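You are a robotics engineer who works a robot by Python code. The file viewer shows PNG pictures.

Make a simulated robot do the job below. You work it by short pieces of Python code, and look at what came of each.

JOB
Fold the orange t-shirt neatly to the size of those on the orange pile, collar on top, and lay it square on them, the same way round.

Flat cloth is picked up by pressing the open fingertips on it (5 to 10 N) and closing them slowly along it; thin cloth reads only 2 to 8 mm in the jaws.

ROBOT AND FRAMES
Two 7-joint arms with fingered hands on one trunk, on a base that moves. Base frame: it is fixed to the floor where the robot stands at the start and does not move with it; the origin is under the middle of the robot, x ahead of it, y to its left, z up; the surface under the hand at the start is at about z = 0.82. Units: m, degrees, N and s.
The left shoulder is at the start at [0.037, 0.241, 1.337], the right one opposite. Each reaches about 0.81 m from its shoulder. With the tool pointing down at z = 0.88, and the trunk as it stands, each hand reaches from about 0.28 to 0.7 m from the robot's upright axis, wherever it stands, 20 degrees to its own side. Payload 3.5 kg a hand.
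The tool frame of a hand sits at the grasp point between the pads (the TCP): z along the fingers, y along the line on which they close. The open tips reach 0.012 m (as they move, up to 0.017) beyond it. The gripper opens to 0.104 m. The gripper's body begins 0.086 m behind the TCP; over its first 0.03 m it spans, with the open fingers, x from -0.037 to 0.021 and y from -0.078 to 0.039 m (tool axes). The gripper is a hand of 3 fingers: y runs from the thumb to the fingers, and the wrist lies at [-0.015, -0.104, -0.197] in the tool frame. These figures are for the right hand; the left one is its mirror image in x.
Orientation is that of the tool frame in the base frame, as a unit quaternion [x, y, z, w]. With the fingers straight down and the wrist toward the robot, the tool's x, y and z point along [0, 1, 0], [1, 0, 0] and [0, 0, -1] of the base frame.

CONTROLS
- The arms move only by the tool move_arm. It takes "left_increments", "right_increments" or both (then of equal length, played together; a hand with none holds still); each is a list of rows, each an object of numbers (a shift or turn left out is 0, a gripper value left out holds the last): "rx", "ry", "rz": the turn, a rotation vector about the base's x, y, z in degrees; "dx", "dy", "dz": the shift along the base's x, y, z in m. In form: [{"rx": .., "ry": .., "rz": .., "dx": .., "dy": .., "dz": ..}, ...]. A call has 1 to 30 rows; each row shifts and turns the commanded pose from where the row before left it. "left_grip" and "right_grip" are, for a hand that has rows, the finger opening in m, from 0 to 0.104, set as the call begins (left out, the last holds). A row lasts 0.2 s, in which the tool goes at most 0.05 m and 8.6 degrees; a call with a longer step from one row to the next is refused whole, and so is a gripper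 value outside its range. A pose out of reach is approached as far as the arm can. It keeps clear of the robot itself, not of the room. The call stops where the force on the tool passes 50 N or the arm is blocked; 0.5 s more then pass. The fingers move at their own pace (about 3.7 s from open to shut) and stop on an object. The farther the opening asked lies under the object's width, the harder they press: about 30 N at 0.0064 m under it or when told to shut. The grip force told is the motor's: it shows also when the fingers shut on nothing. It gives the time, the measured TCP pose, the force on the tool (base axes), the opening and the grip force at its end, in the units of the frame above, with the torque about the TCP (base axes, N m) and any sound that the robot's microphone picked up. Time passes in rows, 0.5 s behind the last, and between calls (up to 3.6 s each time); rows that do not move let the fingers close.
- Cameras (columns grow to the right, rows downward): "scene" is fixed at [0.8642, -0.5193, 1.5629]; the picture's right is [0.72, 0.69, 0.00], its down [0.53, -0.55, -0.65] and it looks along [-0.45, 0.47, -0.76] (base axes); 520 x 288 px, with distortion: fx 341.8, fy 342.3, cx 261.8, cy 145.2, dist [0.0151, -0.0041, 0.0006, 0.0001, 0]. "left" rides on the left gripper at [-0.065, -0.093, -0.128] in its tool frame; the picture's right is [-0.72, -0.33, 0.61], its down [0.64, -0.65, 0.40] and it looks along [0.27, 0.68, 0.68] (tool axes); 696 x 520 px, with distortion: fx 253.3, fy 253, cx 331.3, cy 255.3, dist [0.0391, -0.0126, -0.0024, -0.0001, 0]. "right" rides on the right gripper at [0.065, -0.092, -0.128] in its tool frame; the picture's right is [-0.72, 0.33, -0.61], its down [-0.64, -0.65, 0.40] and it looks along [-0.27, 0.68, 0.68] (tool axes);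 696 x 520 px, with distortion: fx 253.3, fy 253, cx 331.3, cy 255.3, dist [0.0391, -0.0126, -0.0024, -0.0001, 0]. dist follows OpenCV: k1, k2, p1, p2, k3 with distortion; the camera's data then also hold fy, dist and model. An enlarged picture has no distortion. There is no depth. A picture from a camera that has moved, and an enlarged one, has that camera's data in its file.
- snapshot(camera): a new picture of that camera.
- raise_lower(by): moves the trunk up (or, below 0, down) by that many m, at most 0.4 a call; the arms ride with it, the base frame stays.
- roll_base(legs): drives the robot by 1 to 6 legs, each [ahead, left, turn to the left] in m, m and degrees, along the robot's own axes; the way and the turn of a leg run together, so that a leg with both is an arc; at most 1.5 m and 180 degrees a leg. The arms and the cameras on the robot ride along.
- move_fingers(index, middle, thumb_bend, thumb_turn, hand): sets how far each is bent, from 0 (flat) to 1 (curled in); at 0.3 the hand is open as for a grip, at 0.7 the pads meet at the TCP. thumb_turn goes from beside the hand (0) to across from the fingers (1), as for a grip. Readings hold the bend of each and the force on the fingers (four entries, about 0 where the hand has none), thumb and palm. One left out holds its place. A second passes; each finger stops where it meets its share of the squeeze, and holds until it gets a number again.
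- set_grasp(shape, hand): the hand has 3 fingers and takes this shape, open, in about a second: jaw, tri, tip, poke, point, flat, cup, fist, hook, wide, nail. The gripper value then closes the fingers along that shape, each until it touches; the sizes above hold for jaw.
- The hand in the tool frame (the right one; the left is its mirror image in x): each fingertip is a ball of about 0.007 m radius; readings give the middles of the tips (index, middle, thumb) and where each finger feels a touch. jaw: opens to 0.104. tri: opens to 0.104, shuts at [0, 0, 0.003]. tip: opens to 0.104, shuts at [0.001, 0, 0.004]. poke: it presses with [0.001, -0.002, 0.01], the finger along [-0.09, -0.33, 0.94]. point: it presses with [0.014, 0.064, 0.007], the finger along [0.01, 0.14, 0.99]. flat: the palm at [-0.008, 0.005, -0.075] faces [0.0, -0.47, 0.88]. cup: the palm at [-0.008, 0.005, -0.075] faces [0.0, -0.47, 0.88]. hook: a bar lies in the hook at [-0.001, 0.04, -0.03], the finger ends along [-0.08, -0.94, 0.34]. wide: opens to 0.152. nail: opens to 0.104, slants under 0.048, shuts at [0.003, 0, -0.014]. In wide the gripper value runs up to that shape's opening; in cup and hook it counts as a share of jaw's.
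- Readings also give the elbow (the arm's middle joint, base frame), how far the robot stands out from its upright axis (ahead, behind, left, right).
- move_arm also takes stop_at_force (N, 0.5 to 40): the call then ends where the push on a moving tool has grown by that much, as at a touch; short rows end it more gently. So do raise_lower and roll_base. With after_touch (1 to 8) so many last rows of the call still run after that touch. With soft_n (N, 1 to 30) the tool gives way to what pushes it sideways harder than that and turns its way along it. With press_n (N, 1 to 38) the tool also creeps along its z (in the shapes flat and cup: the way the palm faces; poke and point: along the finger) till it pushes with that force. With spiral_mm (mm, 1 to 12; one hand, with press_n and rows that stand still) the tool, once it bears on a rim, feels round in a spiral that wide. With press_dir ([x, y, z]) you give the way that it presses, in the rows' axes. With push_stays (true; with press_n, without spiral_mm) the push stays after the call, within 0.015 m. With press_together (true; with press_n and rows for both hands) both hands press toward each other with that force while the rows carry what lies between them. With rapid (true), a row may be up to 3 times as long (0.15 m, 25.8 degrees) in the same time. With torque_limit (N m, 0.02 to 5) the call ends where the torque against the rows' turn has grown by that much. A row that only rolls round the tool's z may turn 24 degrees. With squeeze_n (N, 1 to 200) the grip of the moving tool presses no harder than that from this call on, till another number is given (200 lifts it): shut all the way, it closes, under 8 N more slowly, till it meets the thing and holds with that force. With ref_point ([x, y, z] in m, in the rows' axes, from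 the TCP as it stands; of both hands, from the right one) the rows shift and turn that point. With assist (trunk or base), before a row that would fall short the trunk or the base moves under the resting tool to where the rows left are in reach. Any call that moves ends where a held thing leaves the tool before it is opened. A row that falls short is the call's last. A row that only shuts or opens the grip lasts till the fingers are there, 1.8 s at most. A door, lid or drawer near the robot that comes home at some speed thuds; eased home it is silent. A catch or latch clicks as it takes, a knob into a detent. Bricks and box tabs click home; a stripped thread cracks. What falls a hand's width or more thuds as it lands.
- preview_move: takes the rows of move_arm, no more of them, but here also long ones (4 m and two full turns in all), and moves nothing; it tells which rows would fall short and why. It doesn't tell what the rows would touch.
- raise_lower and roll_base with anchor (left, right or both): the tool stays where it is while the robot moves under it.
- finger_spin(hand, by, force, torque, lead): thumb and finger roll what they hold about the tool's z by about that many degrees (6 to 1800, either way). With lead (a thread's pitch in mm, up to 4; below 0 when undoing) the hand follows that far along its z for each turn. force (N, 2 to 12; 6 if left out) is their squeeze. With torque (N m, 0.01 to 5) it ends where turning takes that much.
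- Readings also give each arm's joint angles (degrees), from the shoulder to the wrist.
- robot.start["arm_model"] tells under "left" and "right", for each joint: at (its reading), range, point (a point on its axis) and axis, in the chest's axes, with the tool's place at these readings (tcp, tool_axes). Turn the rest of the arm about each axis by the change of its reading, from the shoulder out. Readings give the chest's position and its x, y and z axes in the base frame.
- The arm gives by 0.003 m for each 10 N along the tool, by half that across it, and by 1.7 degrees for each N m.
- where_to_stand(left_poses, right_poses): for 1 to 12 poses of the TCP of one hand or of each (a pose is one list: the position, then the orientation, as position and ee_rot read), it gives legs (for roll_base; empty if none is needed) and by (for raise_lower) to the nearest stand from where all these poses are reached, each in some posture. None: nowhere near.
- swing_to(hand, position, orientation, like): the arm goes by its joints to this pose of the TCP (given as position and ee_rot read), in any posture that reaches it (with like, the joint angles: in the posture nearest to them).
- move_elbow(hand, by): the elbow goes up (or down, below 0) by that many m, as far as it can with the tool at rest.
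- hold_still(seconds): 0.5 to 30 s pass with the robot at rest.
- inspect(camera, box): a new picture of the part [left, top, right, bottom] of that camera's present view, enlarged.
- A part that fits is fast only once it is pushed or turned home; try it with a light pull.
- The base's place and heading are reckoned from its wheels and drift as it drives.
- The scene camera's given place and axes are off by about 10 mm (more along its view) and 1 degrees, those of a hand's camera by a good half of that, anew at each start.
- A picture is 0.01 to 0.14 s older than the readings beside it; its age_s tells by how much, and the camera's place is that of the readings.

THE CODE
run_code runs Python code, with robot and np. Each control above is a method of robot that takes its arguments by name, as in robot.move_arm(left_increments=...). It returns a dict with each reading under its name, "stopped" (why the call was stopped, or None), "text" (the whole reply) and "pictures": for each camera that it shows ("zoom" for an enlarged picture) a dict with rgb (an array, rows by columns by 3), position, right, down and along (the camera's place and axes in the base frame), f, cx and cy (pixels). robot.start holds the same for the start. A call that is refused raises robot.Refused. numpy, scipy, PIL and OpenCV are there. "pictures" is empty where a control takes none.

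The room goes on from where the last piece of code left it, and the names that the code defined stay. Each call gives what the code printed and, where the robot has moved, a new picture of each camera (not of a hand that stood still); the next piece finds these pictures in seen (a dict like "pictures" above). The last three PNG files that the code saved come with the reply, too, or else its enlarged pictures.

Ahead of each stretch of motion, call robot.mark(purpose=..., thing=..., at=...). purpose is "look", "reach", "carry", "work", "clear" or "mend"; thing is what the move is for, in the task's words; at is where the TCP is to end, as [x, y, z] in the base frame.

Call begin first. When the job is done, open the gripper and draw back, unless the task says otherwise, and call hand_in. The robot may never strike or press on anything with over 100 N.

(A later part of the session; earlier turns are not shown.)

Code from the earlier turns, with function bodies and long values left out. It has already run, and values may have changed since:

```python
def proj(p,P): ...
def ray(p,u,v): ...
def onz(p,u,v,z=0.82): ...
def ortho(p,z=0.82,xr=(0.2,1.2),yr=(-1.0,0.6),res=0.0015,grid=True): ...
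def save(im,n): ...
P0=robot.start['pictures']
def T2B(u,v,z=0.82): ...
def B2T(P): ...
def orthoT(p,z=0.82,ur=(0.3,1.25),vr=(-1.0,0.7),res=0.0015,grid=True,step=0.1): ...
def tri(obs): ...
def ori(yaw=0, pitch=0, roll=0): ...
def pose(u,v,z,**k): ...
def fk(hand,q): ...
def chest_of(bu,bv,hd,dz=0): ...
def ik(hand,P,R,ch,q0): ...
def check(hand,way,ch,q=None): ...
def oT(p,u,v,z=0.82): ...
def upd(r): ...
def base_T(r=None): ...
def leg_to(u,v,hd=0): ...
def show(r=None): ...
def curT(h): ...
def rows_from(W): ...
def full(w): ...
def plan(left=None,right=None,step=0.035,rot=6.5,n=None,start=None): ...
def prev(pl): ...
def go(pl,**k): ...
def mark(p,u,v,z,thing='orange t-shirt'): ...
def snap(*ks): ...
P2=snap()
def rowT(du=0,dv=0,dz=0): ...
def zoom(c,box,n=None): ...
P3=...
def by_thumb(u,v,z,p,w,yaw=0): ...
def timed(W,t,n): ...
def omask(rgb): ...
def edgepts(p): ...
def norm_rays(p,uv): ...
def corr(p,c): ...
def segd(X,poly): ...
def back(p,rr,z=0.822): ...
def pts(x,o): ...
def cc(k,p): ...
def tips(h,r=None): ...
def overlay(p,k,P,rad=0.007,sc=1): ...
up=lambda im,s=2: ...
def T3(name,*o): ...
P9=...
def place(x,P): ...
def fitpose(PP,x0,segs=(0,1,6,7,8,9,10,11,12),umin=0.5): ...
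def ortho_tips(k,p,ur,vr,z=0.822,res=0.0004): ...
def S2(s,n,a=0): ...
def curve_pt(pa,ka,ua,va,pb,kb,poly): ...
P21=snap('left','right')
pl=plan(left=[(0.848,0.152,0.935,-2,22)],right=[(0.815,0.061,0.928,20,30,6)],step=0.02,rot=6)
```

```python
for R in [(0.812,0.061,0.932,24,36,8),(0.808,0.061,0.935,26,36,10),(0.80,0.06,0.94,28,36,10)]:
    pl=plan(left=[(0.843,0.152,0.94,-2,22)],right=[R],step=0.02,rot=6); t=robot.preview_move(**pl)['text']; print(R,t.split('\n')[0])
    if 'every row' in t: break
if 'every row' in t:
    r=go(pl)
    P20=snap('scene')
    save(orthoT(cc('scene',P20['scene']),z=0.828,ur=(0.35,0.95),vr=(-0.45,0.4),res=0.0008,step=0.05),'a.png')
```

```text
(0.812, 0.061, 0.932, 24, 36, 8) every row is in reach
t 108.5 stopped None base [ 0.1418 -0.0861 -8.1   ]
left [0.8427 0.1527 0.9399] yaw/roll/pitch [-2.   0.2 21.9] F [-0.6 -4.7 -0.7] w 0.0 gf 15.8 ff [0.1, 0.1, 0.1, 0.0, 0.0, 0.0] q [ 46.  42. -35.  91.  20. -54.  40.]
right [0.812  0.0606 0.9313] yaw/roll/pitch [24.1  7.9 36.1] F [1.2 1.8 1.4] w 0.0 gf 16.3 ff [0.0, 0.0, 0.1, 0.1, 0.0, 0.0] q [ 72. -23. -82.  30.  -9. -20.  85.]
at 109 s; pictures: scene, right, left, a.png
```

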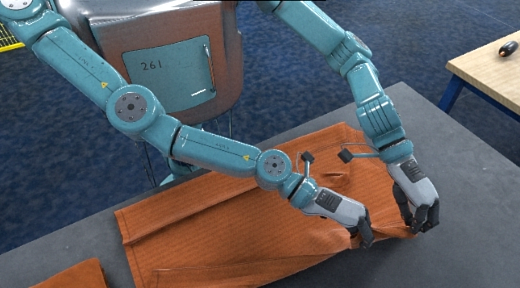

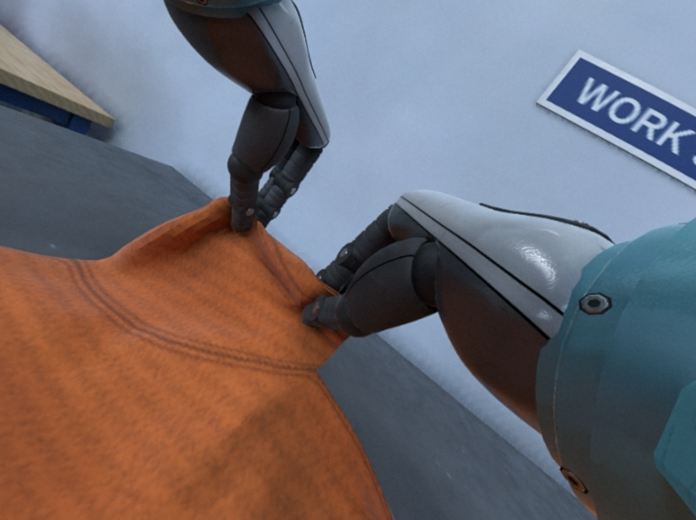

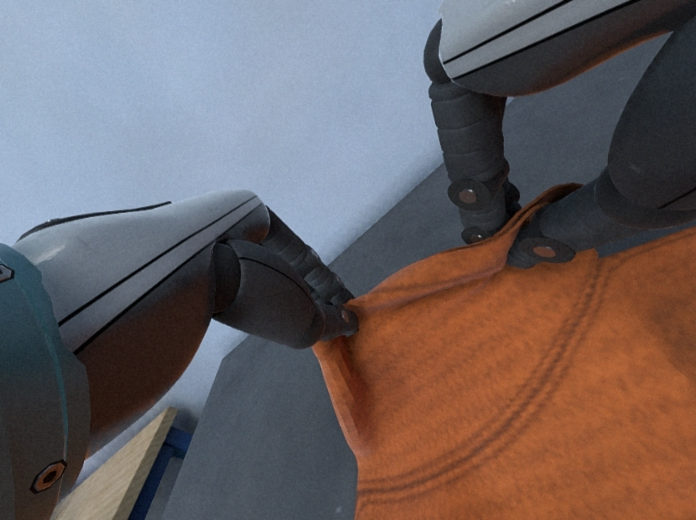

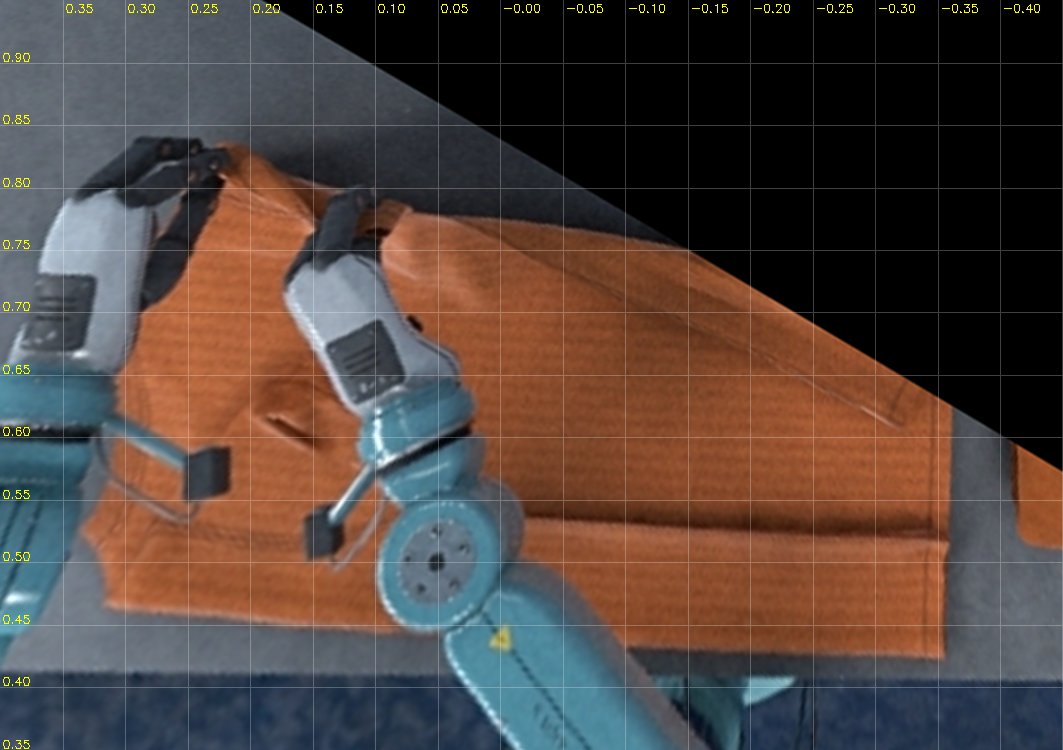

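```python
mark('work',0.60,0.067,0.868)
L=[(0.785,0.153,0.965,-3,25),(0.72,0.155,0.972,-5,30),(0.66,0.158,0.948,-8,35),(0.622,0.160,0.905,-10,37),(0.607,0.161,0.875,-10,38)]
R=[(0.768,0.061,0.948,24,30,8),(0.715,0.062,0.955,26,30,8),(0.66,0.064,0.935,30,33,5),(0.622,0.066,0.90,33,36,2),(0.607,0.067,0.876,35,37,0)]
pl=plan(left=L,right=R,step=0.026,rot=6); t=robot.preview_move(**pl)['text']; print(t.split('\n')[0])
if 'every row' in t:
    r=go(pl)
    P20=snap('scene')
    save(orthoT(cc('scene',P20['scene']),z=0.828,ur=(0.35,0.95),vr=(-0.45,0.4),res=0.0008,step=0.05),'a.png')
    zoom('scene',[250,120,410,230],'b.png')
```

```text
every row is in reach
t 111.7 stopped None base [ 0.1418 -0.0861 -8.1   ]
left [0.6074 0.1612 0.8757] yaw/roll/pitch [-9.9 -0.2 38. ] F [ 0.9 -5.6 -0.4] w 0.0 gf 16.3 ff [0.0, 0.0, 0.1, 0.0, 0.1, 0.0] q [-24.  51.  -8. 130. -38. -33.  80.]
right [0.6068 0.0674 0.8766] yaw/roll/pitch [34.9  0.  36.9] F [1.2 1.1 1.2] w 0.0 gf 15.4 ff [0.0, 0.0, 0.0, 0.0, 0.1, 0.0] q [ 60.  -1. -98.  90. -22. -52.  85.]
at 112 s; pictures: scene, right, left, a.png, b.png
```

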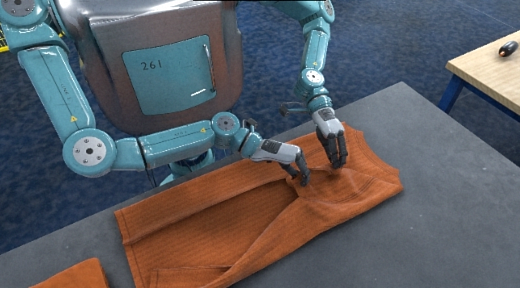

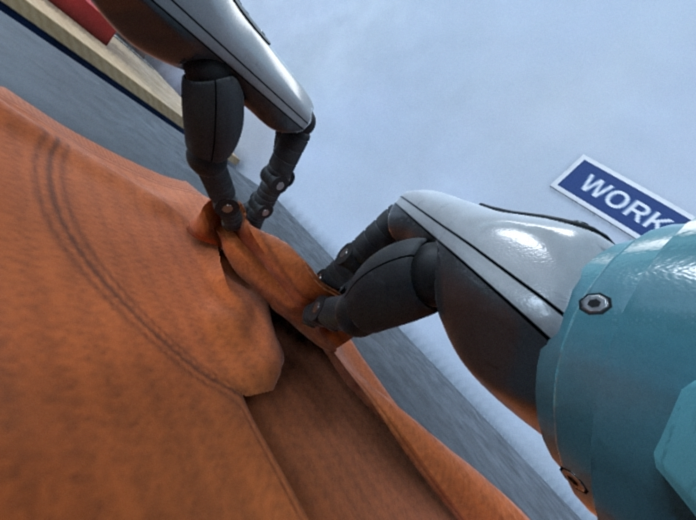

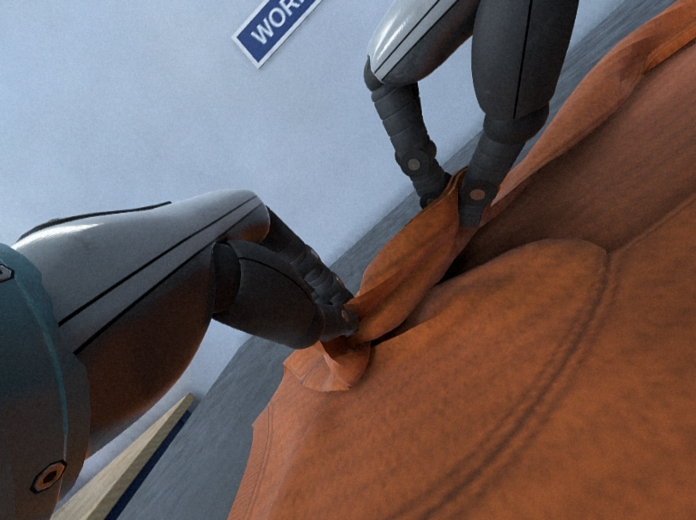

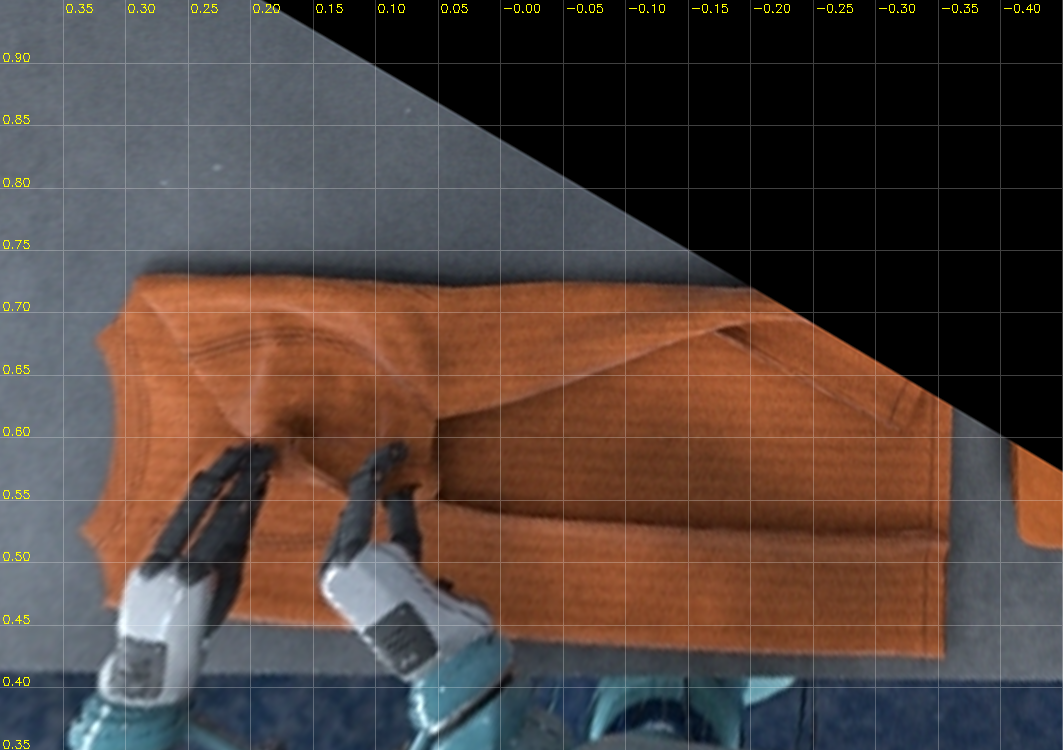

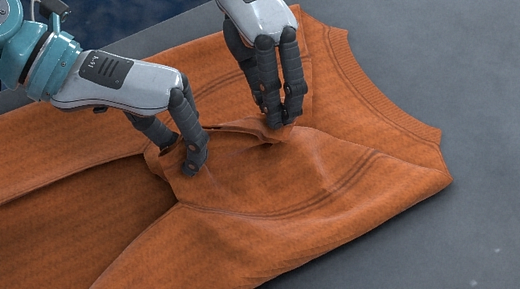

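```python
mark('clear',0.535,0.02,0.90)
W={'left':np.array([curT('left'),full((0.603,0.161,0.873,-10,38)),full((0.572,0.163,0.868,-12,34)),full((0.545,0.166,0.868,-14,28)),full((0.53,0.17,0.905,-14,20))]),
   'right':np.array([curT('right'),full((0.603,0.066,0.874,35,37,0)),full((0.575,0.048,0.868,35,34,0)),full((0.553,0.033,0.868,35,30,0)),full((0.54,0.02,0.905,33,22,0))])}
pl=timed(W,[0,4,7,9,12],12); t=robot.preview_move(**pl)['text']; print(t.split('\n')[0])
if 'every row' in t:
    r=go(pl,left_grip=0.022,right_grip=0.022)
    P22=snap()
    save(orthoT(cc('scene',P22['scene']),z=0.828,ur=(0.35,0.95),vr=(-0.45,0.4),res=0.0008,step=0.05),'a.png')
    zs7=zoom('scene',[270,125,410,225]); save(up(zs7['rgb']),'b.png')
```

```text
left hand would fall short: row 12 (row 12: joint 4 at its end (1 is at the shoulder); short by 0.02 m and 3.0 degrees; the last pose is in reach with the trunk moved by 0.05 m; with assist the robot looks for a place from which the rows are in reach)
at 112 s; pictures: scene
```

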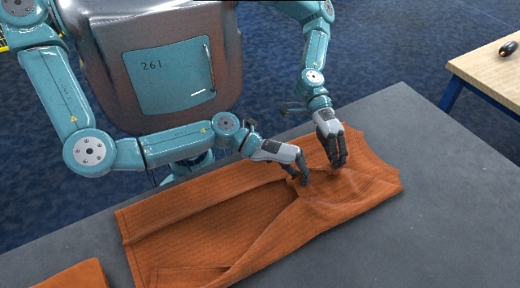

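```python
W['left'][3]=full((0.548,0.166,0.868,-14,24)); W['left'][4]=full((0.542,0.172,0.90,-14,6))
pl=timed(W,[0,4,7,9,12],12); t=robot.preview_move(**pl)['text']; print(t.split('\n')[0])
if 'every row' in t:
    r=go(pl,left_grip=0.022,right_grip=0.022)
    P22=snap()
    save(orthoT(cc('scene',P22['scene']),z=0.828,ur=(0.35,0.95),vr=(-0.45,0.4),res=0.0008,step=0.05),'a.png')
    zs7=zoom('scene',[270,125,410,225]); save(up(zs7['rgb']),'b.png')
```

```text
left hand would fall short: row 12 (row 12: joint 4 at its end (1 is at the shoulder); short by 0.009 m and 3.0 degrees; the last pose is in reach with the trunk moved by 0.05 m; with assist the robot looks for a place from which the rows are in reach)
at 112 s; pictures: scene
```

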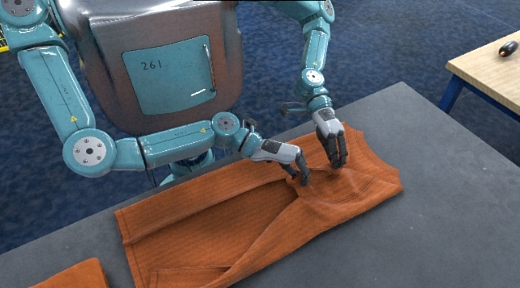

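```python
W['left'][3]=full((0.55,0.17,0.868,-18,24)); W['left'][4]=full((0.545,0.19,0.888,-26,10))
pl=timed(W,[0,4,7,9,12],12); t=robot.preview_move(**pl)['text']; print(t.split('\n')[0])
if 'every row' in t:
    r=go(pl,left_grip=0.022,right_grip=0.022)
    P22=snap()
    save(orthoT(cc('scene',P22['scene']),z=0.828,ur=(0.35,0.95),vr=(-0.45,0.4),res=0.0008,step=0.05),'a.png')
    zs7=zoom('scene',[270,125,410,225]); save(up(zs7['rgb']),'b.png')
```

```text
every row is in reach
t 114.5 stopped None base [ 0.1418 -0.0861 -8.1   ]
left [0.545  0.1907 0.8877] yaw/roll/pitch [-26.    0.3  10.1] F [ 0.4 -1.4 -0.9] w 0.0237 gf 0.0 ff [0.0, 0.1, 0.0, 0.0, 0.0, 0.0] q [-66.  77.  39. 138.  25. -31.  48.]
right [0.5402 0.0196 0.9045] yaw/roll/pitch [33.1 -0.  21.9] F [ 0.3 -0.   0.6] w 0.0216 gf 0.0 ff [0.0, 0.0, 0.0, 0.1, 0.0, 0.0] q [ 66.   5. -97. 112.   2. -72.  74.]
at 114 s; pictures: scene, right, left, a.png, b.png
```

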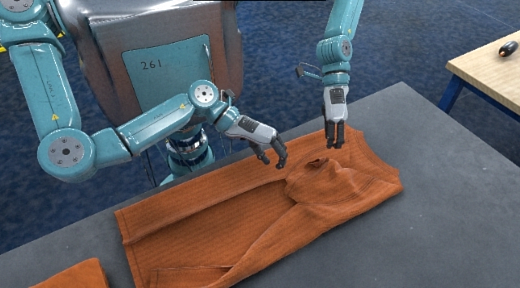

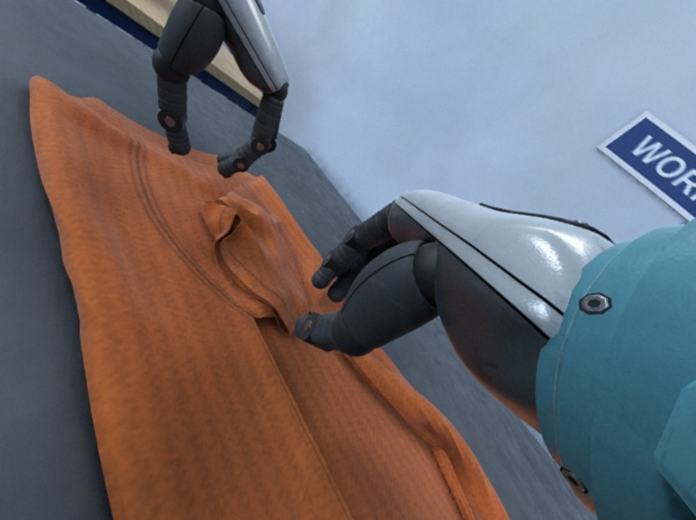

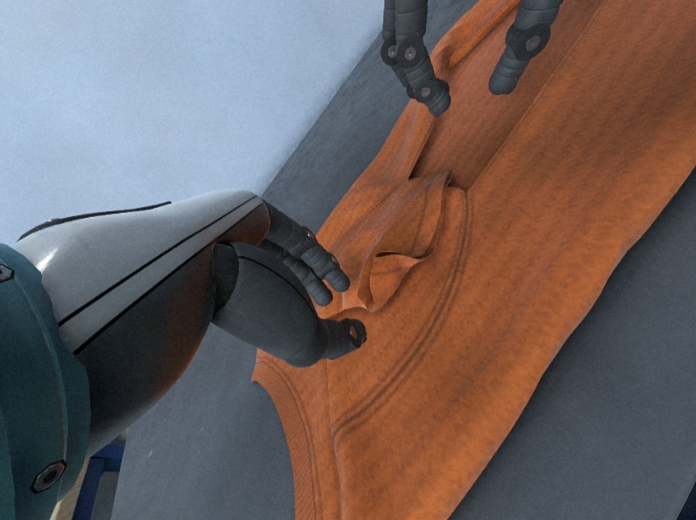

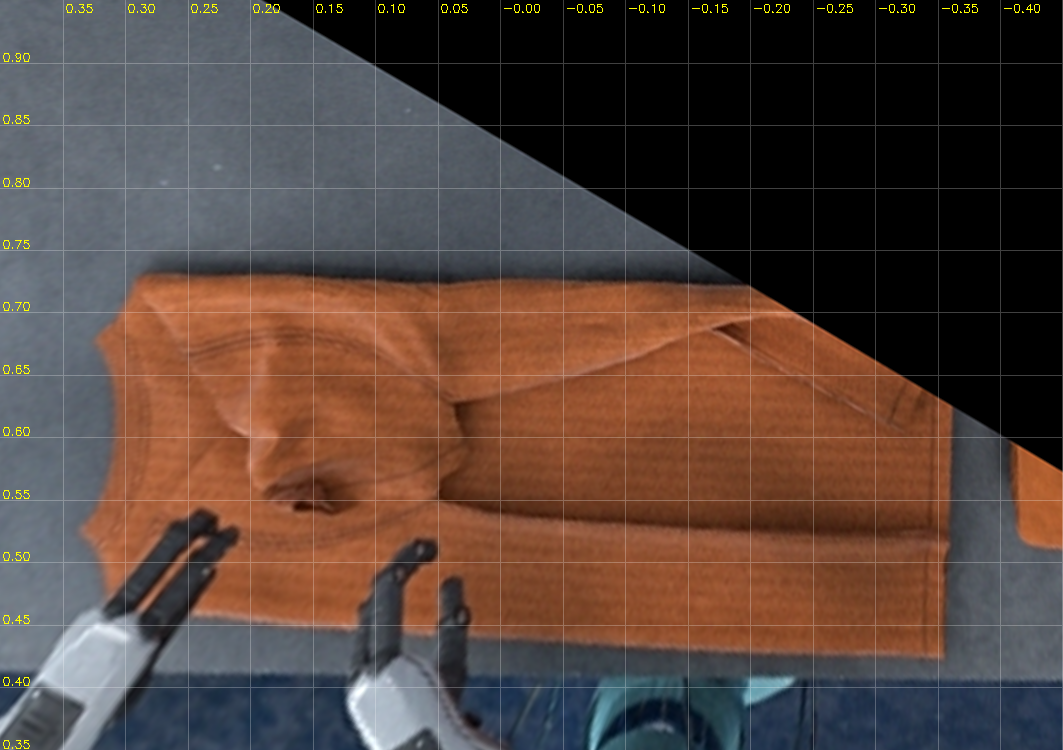

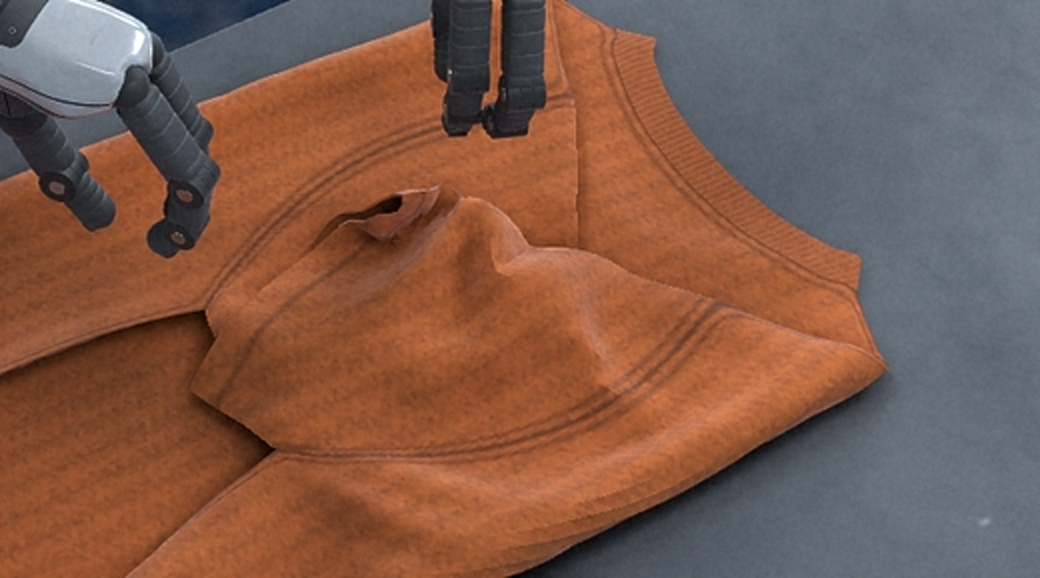

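```python
mark('mend',0.62,-0.31,0.87)
pl=plan(right=[(0.56,-0.13,0.915,15,15),(0.605,-0.315,0.895,0,5)],step=0.035); t=robot.preview_move(**pl)['text']; print(t.split('\n')[0])
if 'every row' in t:
    r=go(pl)
    P23=snap()
    save(orthoT(cc('right',P23['right']),z=0.828,ur=(0.5,0.8),vr=(-0.45,0.05),res=0.0005,step=0.05),'a.png')
    zoom('right',[0,0,380,380],'b.png'); zoom('scene',[130,220,280,288],'c.png')
```

```text
every row is in reach
t 117.0 stopped None base [ 0.1418 -0.0861 -8.    ]
left [0.5451 0.1905 0.8878] yaw/roll/pitch [-25.9   0.3  10.1] F [ 0.3 -2.  -0.4] w 0.0237 gf 0.1 ff [0.0, 0.1, 0.0, 0.0, 0.0, 0.0] q [-66.  77.  39. 138.  25. -31.  48.]
right [ 0.605  -0.3146  0.8959] yaw/roll/pitch [-0.  -0.1  4.8] F [-0.3  0.1  0.2] w 0.0216 gf 0.1 ff [0.0, 0.0, 0.0, 0.0, 0.0, 0.0] q [ 70.  49. -83. 122.  28. -71.  72.]
at 117 s; pictures: scene, right, a.png, b.png, c.png
```

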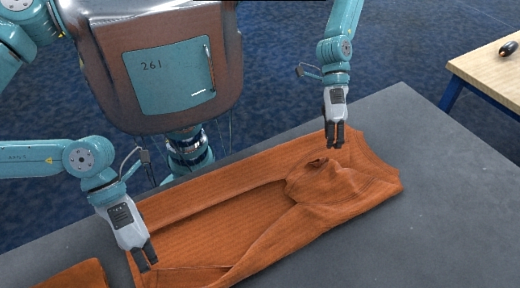

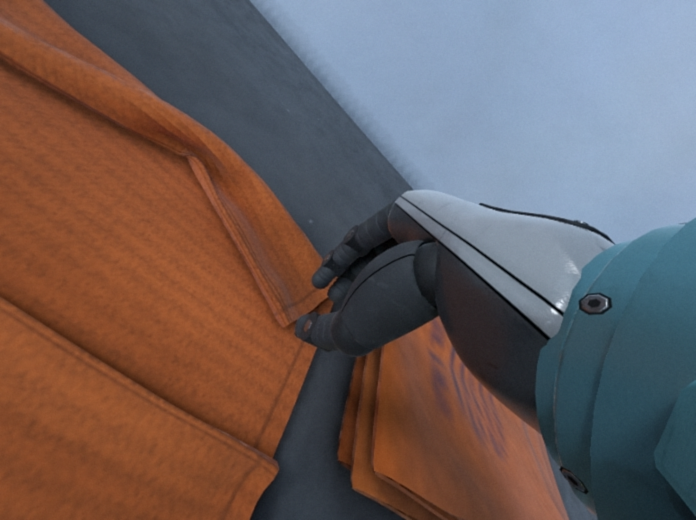

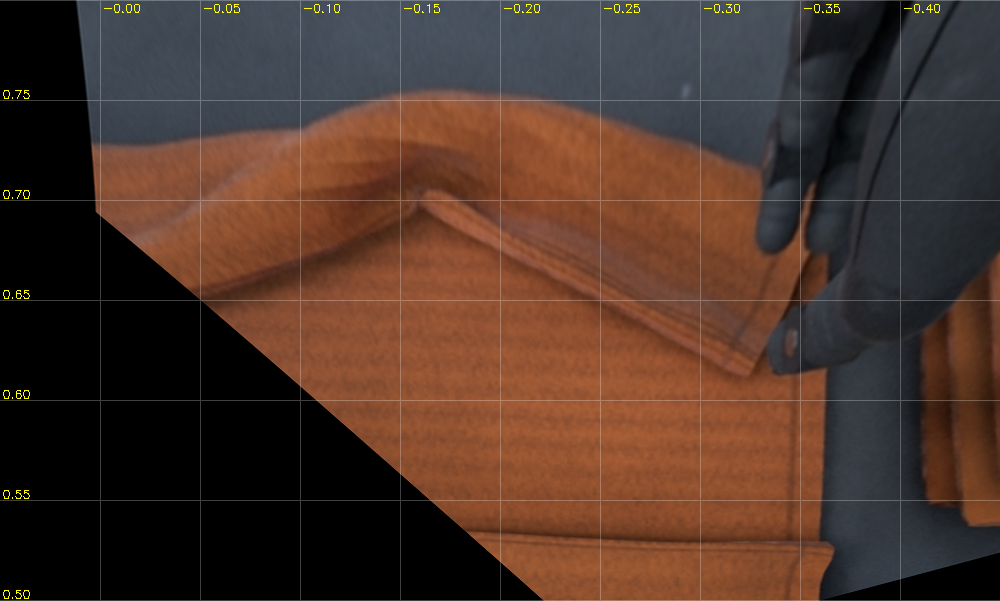

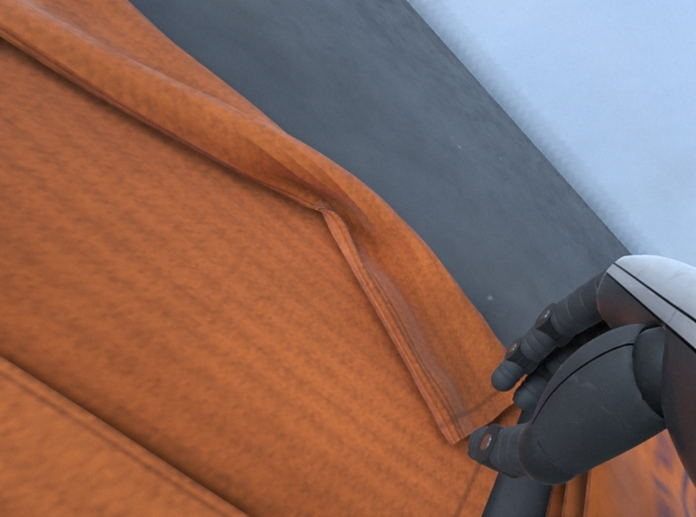

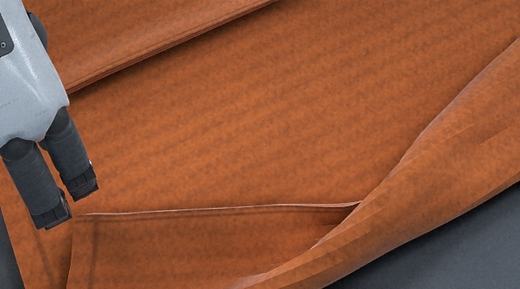

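```python
zr10=zoom('right',[170,140,350,350],'a.png'); zs10=zoom('scene',[140,245,240,288],'b.png')
zr11=zoom('right',[0,0,380,380]); zs11=zoom('scene',[130,220,280,288])
T3('corner',('right',zr11,453,444),('scene',zs11,73,215))
T3('kink',('right',zr11,322,207),('scene',zs11,360,203))
for uv in [(440,425),(425,398),(400,350),(360,275)]:
    X,s=curve_pt(zr11,'right',*uv,zs11,'scene',[(73,215),(150,210),(260,206),(360,203)]); print(uv,np.round(X,4),s)
```

```text
corner [ 0.6089 -0.322   0.8351] [[np.float64(-0.2), np.float64(-0.3)], [np.float64(-0.4), np.float64(0.1)]]
kink [ 0.6911 -0.1656  0.8373] [[np.float64(3.7), np.float64(3.1)], [np.float64(3.2), np.float64(-3.3)]]
(440, 425) [ 0.6148 -0.3091  0.8339] 0.5
(425, 398) [ 0.6236 -0.2918  0.8342] 0.30000000000000004
(400, 350) [ 0.6399 -0.2616  0.8354] 1.8
(360, 275) [ 0.6678 -0.2106  0.8351] 0.8999999999999999
at 117 s; pictures: a.png, b.png
```

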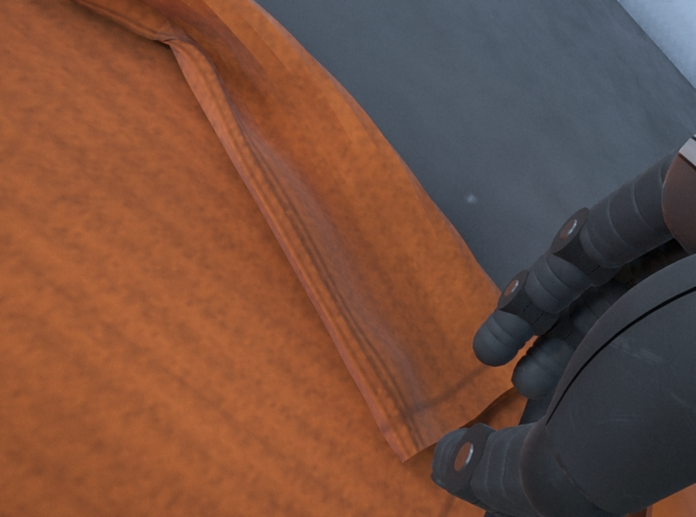

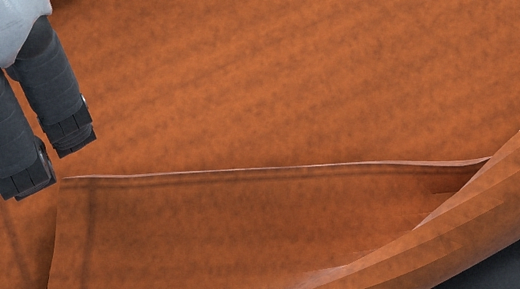

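```python
r=go(plan(right=[(0.617,-0.3105,0.86,-24,3),(0.620,-0.3105,0.8362,-29,3)],step=0.016,rot=8))
print(np.round(B2T(tips('right')),4))
zoom('right',[230,220,410,380],'a.png')
r=go(dict(right_increments=[rowT()]*6),right_grip=0.0,squeeze_n=16); print(r['right_fingertips'])
zoom('right',[230,220,410,380],'b.png');
```

```text
t 118.6 stopped None base [ 0.1418 -0.0861 -8.    ]
left [0.5452 0.1905 0.8879] yaw/roll/pitch [-25.9   0.3  10.1] F [ 0.3 -1.9 -0.6] w 0.0237 gf 0.0 ff [0.0, 0.1, 0.0, 0.0, 0.0, 0.0] q [-66.  77.  39. 138.  25. -31.  48.]
right [ 0.6202 -0.3107  0.836 ] yaw/roll/pitch [-29.4   0.1   3.1] F [ 0.  -0.1  0.9] w 0.0216 gf 0.1 ff [0.0, 0.1, 0.0, 0.1, 0.0, 0.0] q [ 63.  34. -83. 108.  19. -90.  95.]
[[ 0.6393 -0.3145  0.8331]
 [ 0.6305 -0.3293  0.833 ]
 [ 0.6036 -0.3012  0.832 ]]
t 121.1 stopped None base [ 0.1418 -0.0861 -8.    ]
left [0.5451 0.1905 0.8878] yaw/roll/pitch [-25.9   0.3  10.1] F [ 0.1 -1.8 -0.4] w 0.0237 gf 0.0 ff [0.1, 0.0, 0.1, 0.1, 0.0, 0.1] q [-66.  77.  39. 138.  25. -31.  48.]
right [ 0.6202 -0.3103  0.8366] yaw/roll/pitch [-29.2   0.2   3.1] F [0.4 0.4 2.5] w 0.0 gf 16.2 ff [0.1, 0.1, 0.0, 0.0, 0.1, 0.1] q [ 63.  34. -83. 108.  19. -90.  95.]
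[[0.0066, 0.0013, 0.0042], [-0.013, 0.0021, 0.0053], [-0.0016, -0.0048, 0.0033]]
at 121 s; pictures: scene, right, a.png, b.png
```

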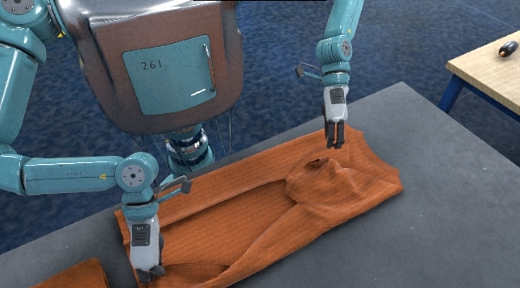

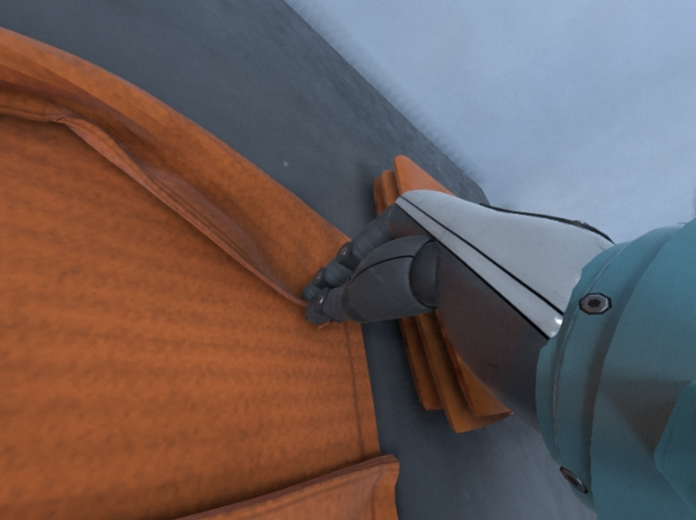

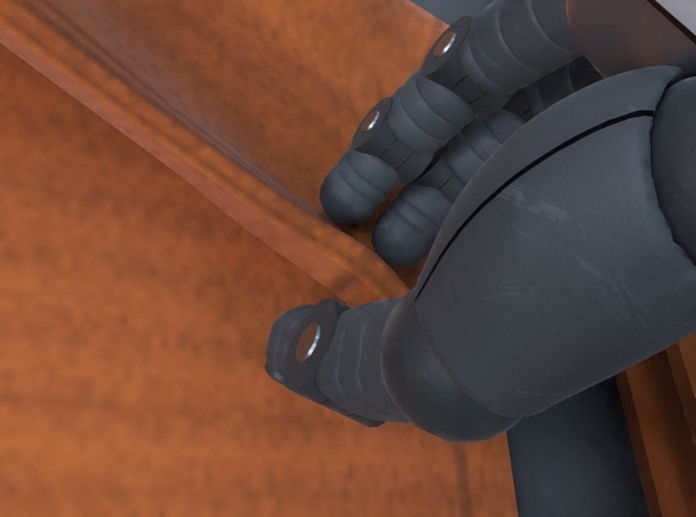

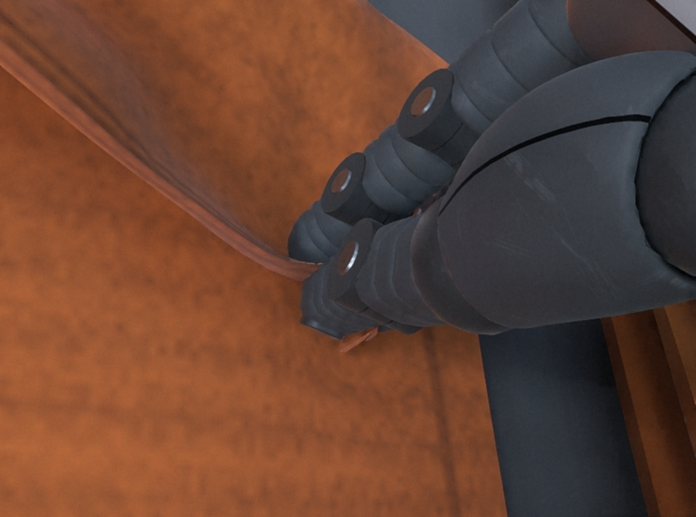

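```python
mark('mend',0.607,-0.358,0.845)
pl=plan(right=[(0.617,-0.325,0.852,-20,10),(0.606,-0.36,0.854,-5,22),(0.606,-0.359,0.845,-3,26)],step=0.012,rot=6); t=robot.preview_move(**pl)['text']; print(t.split('\n')[0])
r=go(pl)
P24=snap()
save(orthoT(cc('scene',P24['scene']),z=0.828,ur=(0.35,0.95),vr=(-0.45,0.4),res=0.0008,step=0.05),'a.png')
```

```text
every row is in reach
t 122.9 stopped None base [ 0.1418 -0.0861 -8.    ]
left [0.5451 0.1905 0.8878] yaw/roll/pitch [-25.9   0.3  10.1] F [ 0.3 -2.  -0.3] w 0.0237 gf 0.0 ff [0.0, 0.0, 0.0, 0.1, 0.0, 0.0] q [-66.  77.  39. 138.  25. -31.  48.]
right [ 0.6059 -0.3596  0.8442] yaw/roll/pitch [-3.1 -0.3 26.1] F [ 0.2 -0.1  0.6] w 0.0 gf 16.6 ff [0.0, 0.0, 0.0, 0.1, 0.0, 0.0] q [ 57.  56. -92. 120. -18. -61.  96.]
at 123 s; pictures: scene, right, a.png
```

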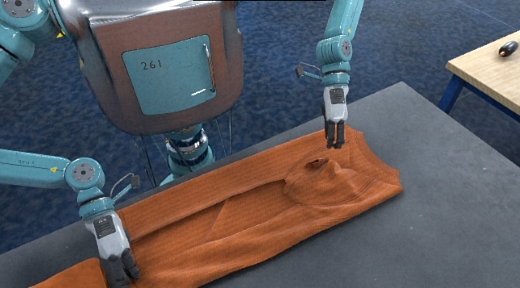

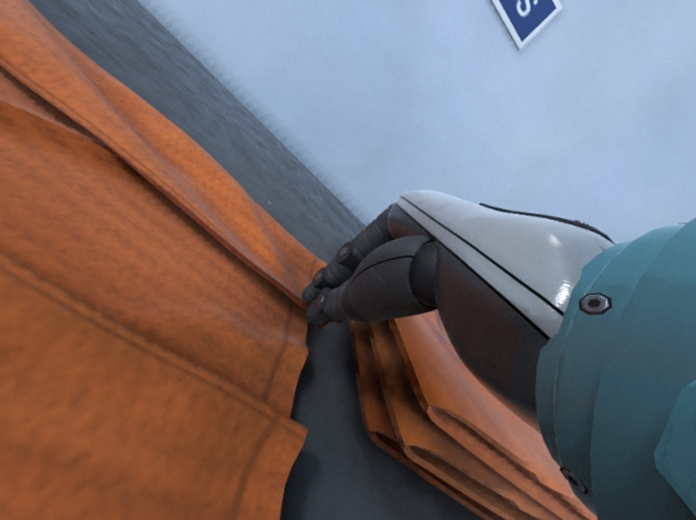

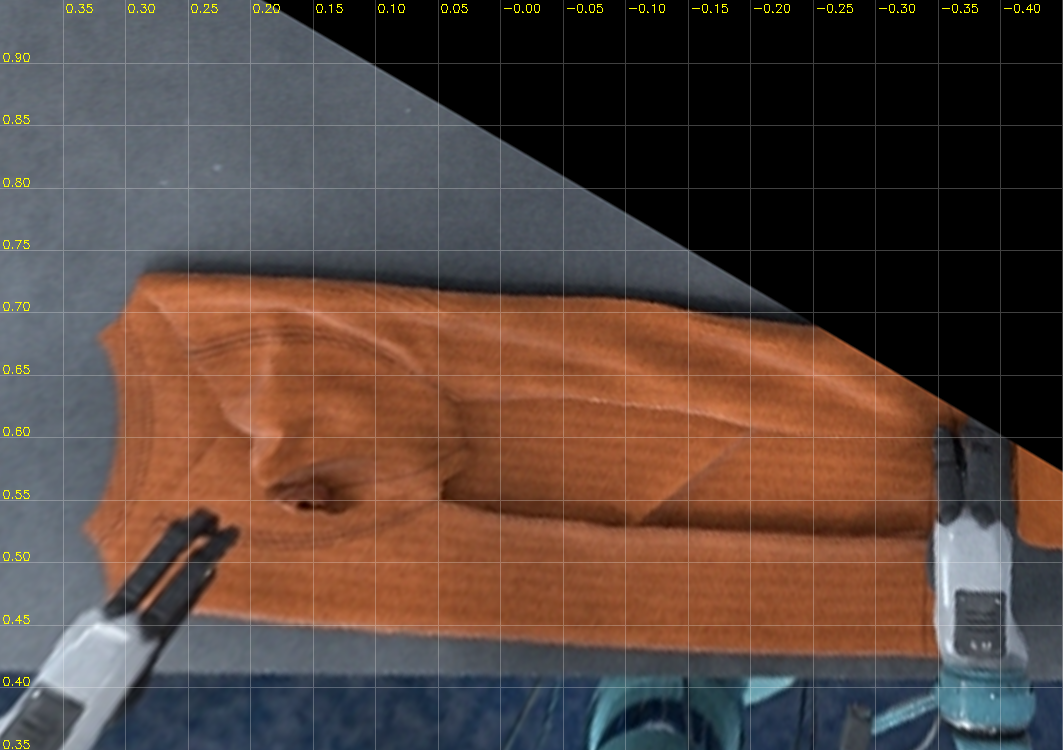

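```python
r=go(plan(right=[(0.616,-0.35,0.845,-3,22)],step=0.008))
mark('clear',0.575,-0.345,0.89)
W={'right':np.array([curT('right'),full((0.615,-0.35,0.847,-3,22)),full((0.60,-0.349,0.858,-3,20)),full((0.575,-0.345,0.895,-5,10))])}
r=go(timed(W,[0,3,5,8],8),right_grip=0.02)
P24=snap()
save(orthoT(cc('scene',P24['scene']),z=0.828,ur=(0.35,0.95),vr=(-0.45,0.4),res=0.0008,step=0.05),'a.png')
save(orthoT(cc('right',P24['right']),z=0.828,ur=(0.45,0.8),vr=(-0.45,0.05),res=0.0005,step=0.05),'b.png')
```

```text
t 124.0 stopped None base [ 0.1418 -0.0861 -8.1   ]
left [0.5452 0.1905 0.8878] yaw/roll/pitch [-25.9   0.3  10.1] F [ 0.2 -1.7 -0.5] w 0.0237 gf 0.2 ff [0.0, 0.0, 0.0, 0.0, 0.0, 0.0] q [-66.  77.  39. 138.  25. -31.  48.]
right [ 0.6157 -0.3498  0.8452] yaw/roll/pitch [-2.7 -0.  22. ] F [-0.4 -0.   0.5] w 0.0 gf 16.6 ff [0.0, 0.0, 0.0, 0.0, 0.0, 0.0] q [ 60.  54. -92. 118.  -9. -61.  92.]
t 126.4 stopped None base [ 0.1418 -0.0861 -8.1   ]
left [0.5452 0.1906 0.8877] yaw/roll/pitch [-25.9   0.3  10.1] F [-0.  -1.7 -0.4] w 0.0237 gf 0.0 ff [0.1, 0.1, 0.1, 0.0, 0.1, 0.0] q [-66.  77.  39. 138.  25. -31.  48.]
right [ 0.5756 -0.3451  0.8942] yaw/roll/pitch [-5. -0. 10.] F [ 0.1 -0.4 -0.4] w 0.0219 gf 0.0 ff [0.0, 0.0, 0.1, 0.0, 0.0, 0.0] q [ 68.  57. -88. 130.  16. -72.  82.]
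at 126 s; pictures: scene, right, a.png, b.png
```

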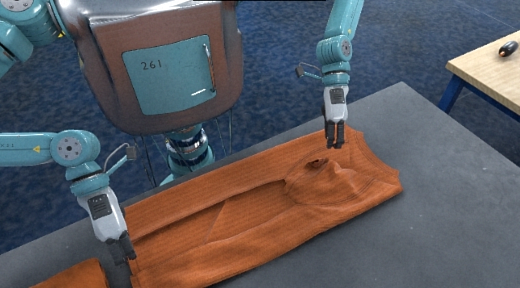

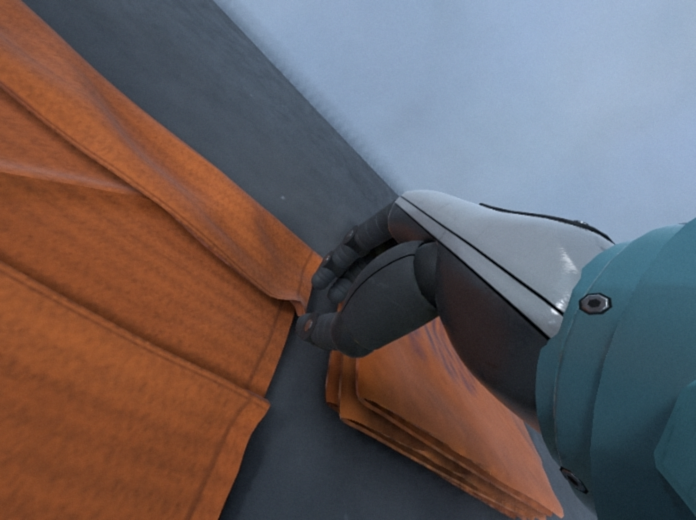

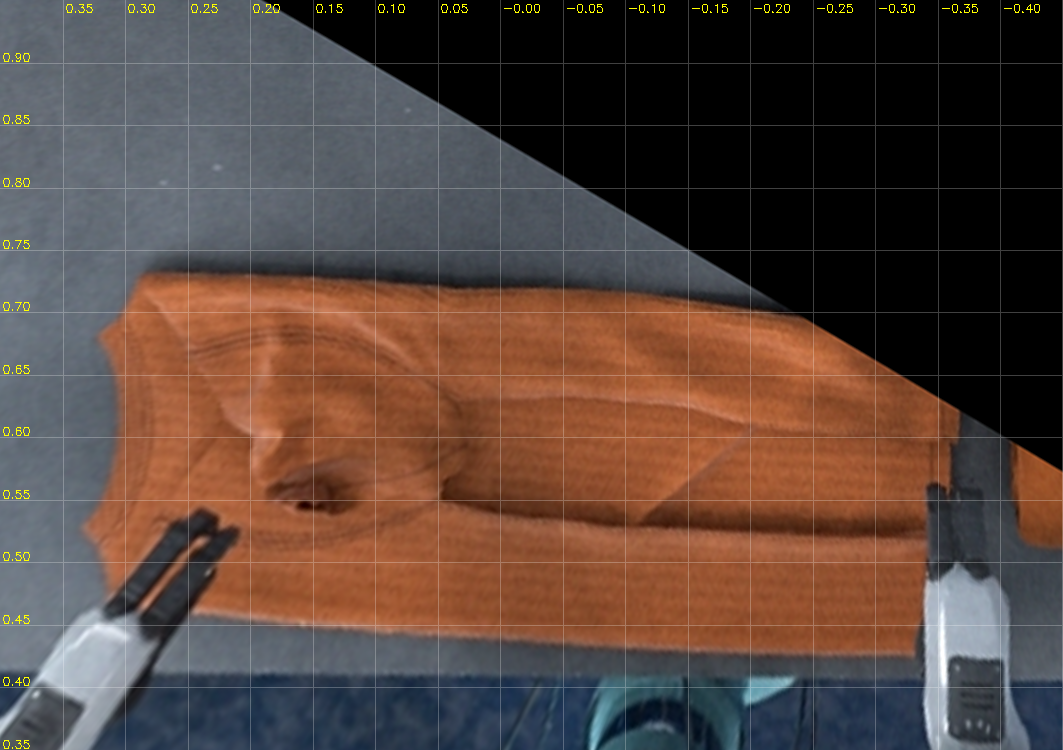

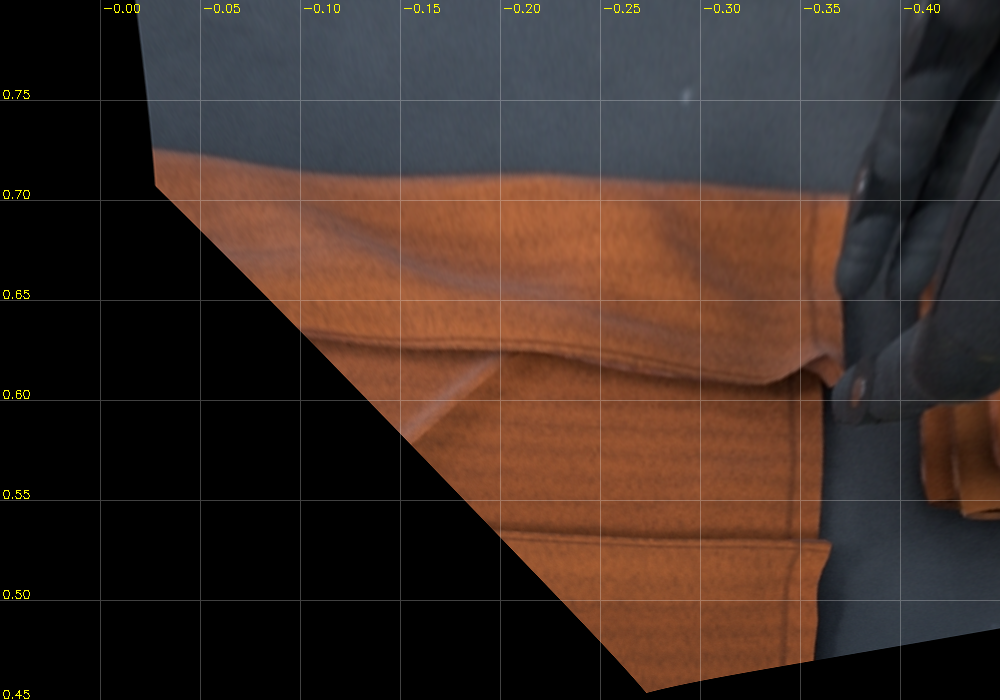

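```python
a=orthoT(cc('left',P3['left']),z=0.0,ur=(-0.2,1.0),vr=(-0.2,1.3),res=0.002)
b=orthoT(cc('left',P2['left']),z=0.0,ur=(-0.2,1.0),vr=(-0.2,1.3),res=0.002)
save(np.hstack([a,b]),'a.png')
a=orthoT(cc('right',P3['right']),z=0.0,ur=(-0.2,1.0),vr=(-1.4,0.1),res=0.002)
b=orthoT(cc('left',P9['left']),z=0.0,ur=(-0.2,1.0),vr=(-0.2,1.3),res=0.002)
save(np.hstack([b,a]),'b.png')
save(orthoT(cc('scene',P0['scene']),z=0.82,ur=(-0.3,1.1),vr=(-0.3,1.4),res=0.002),'c.png')
```

```text
at 126 s; pictures: a.png, b.png, c.png
```

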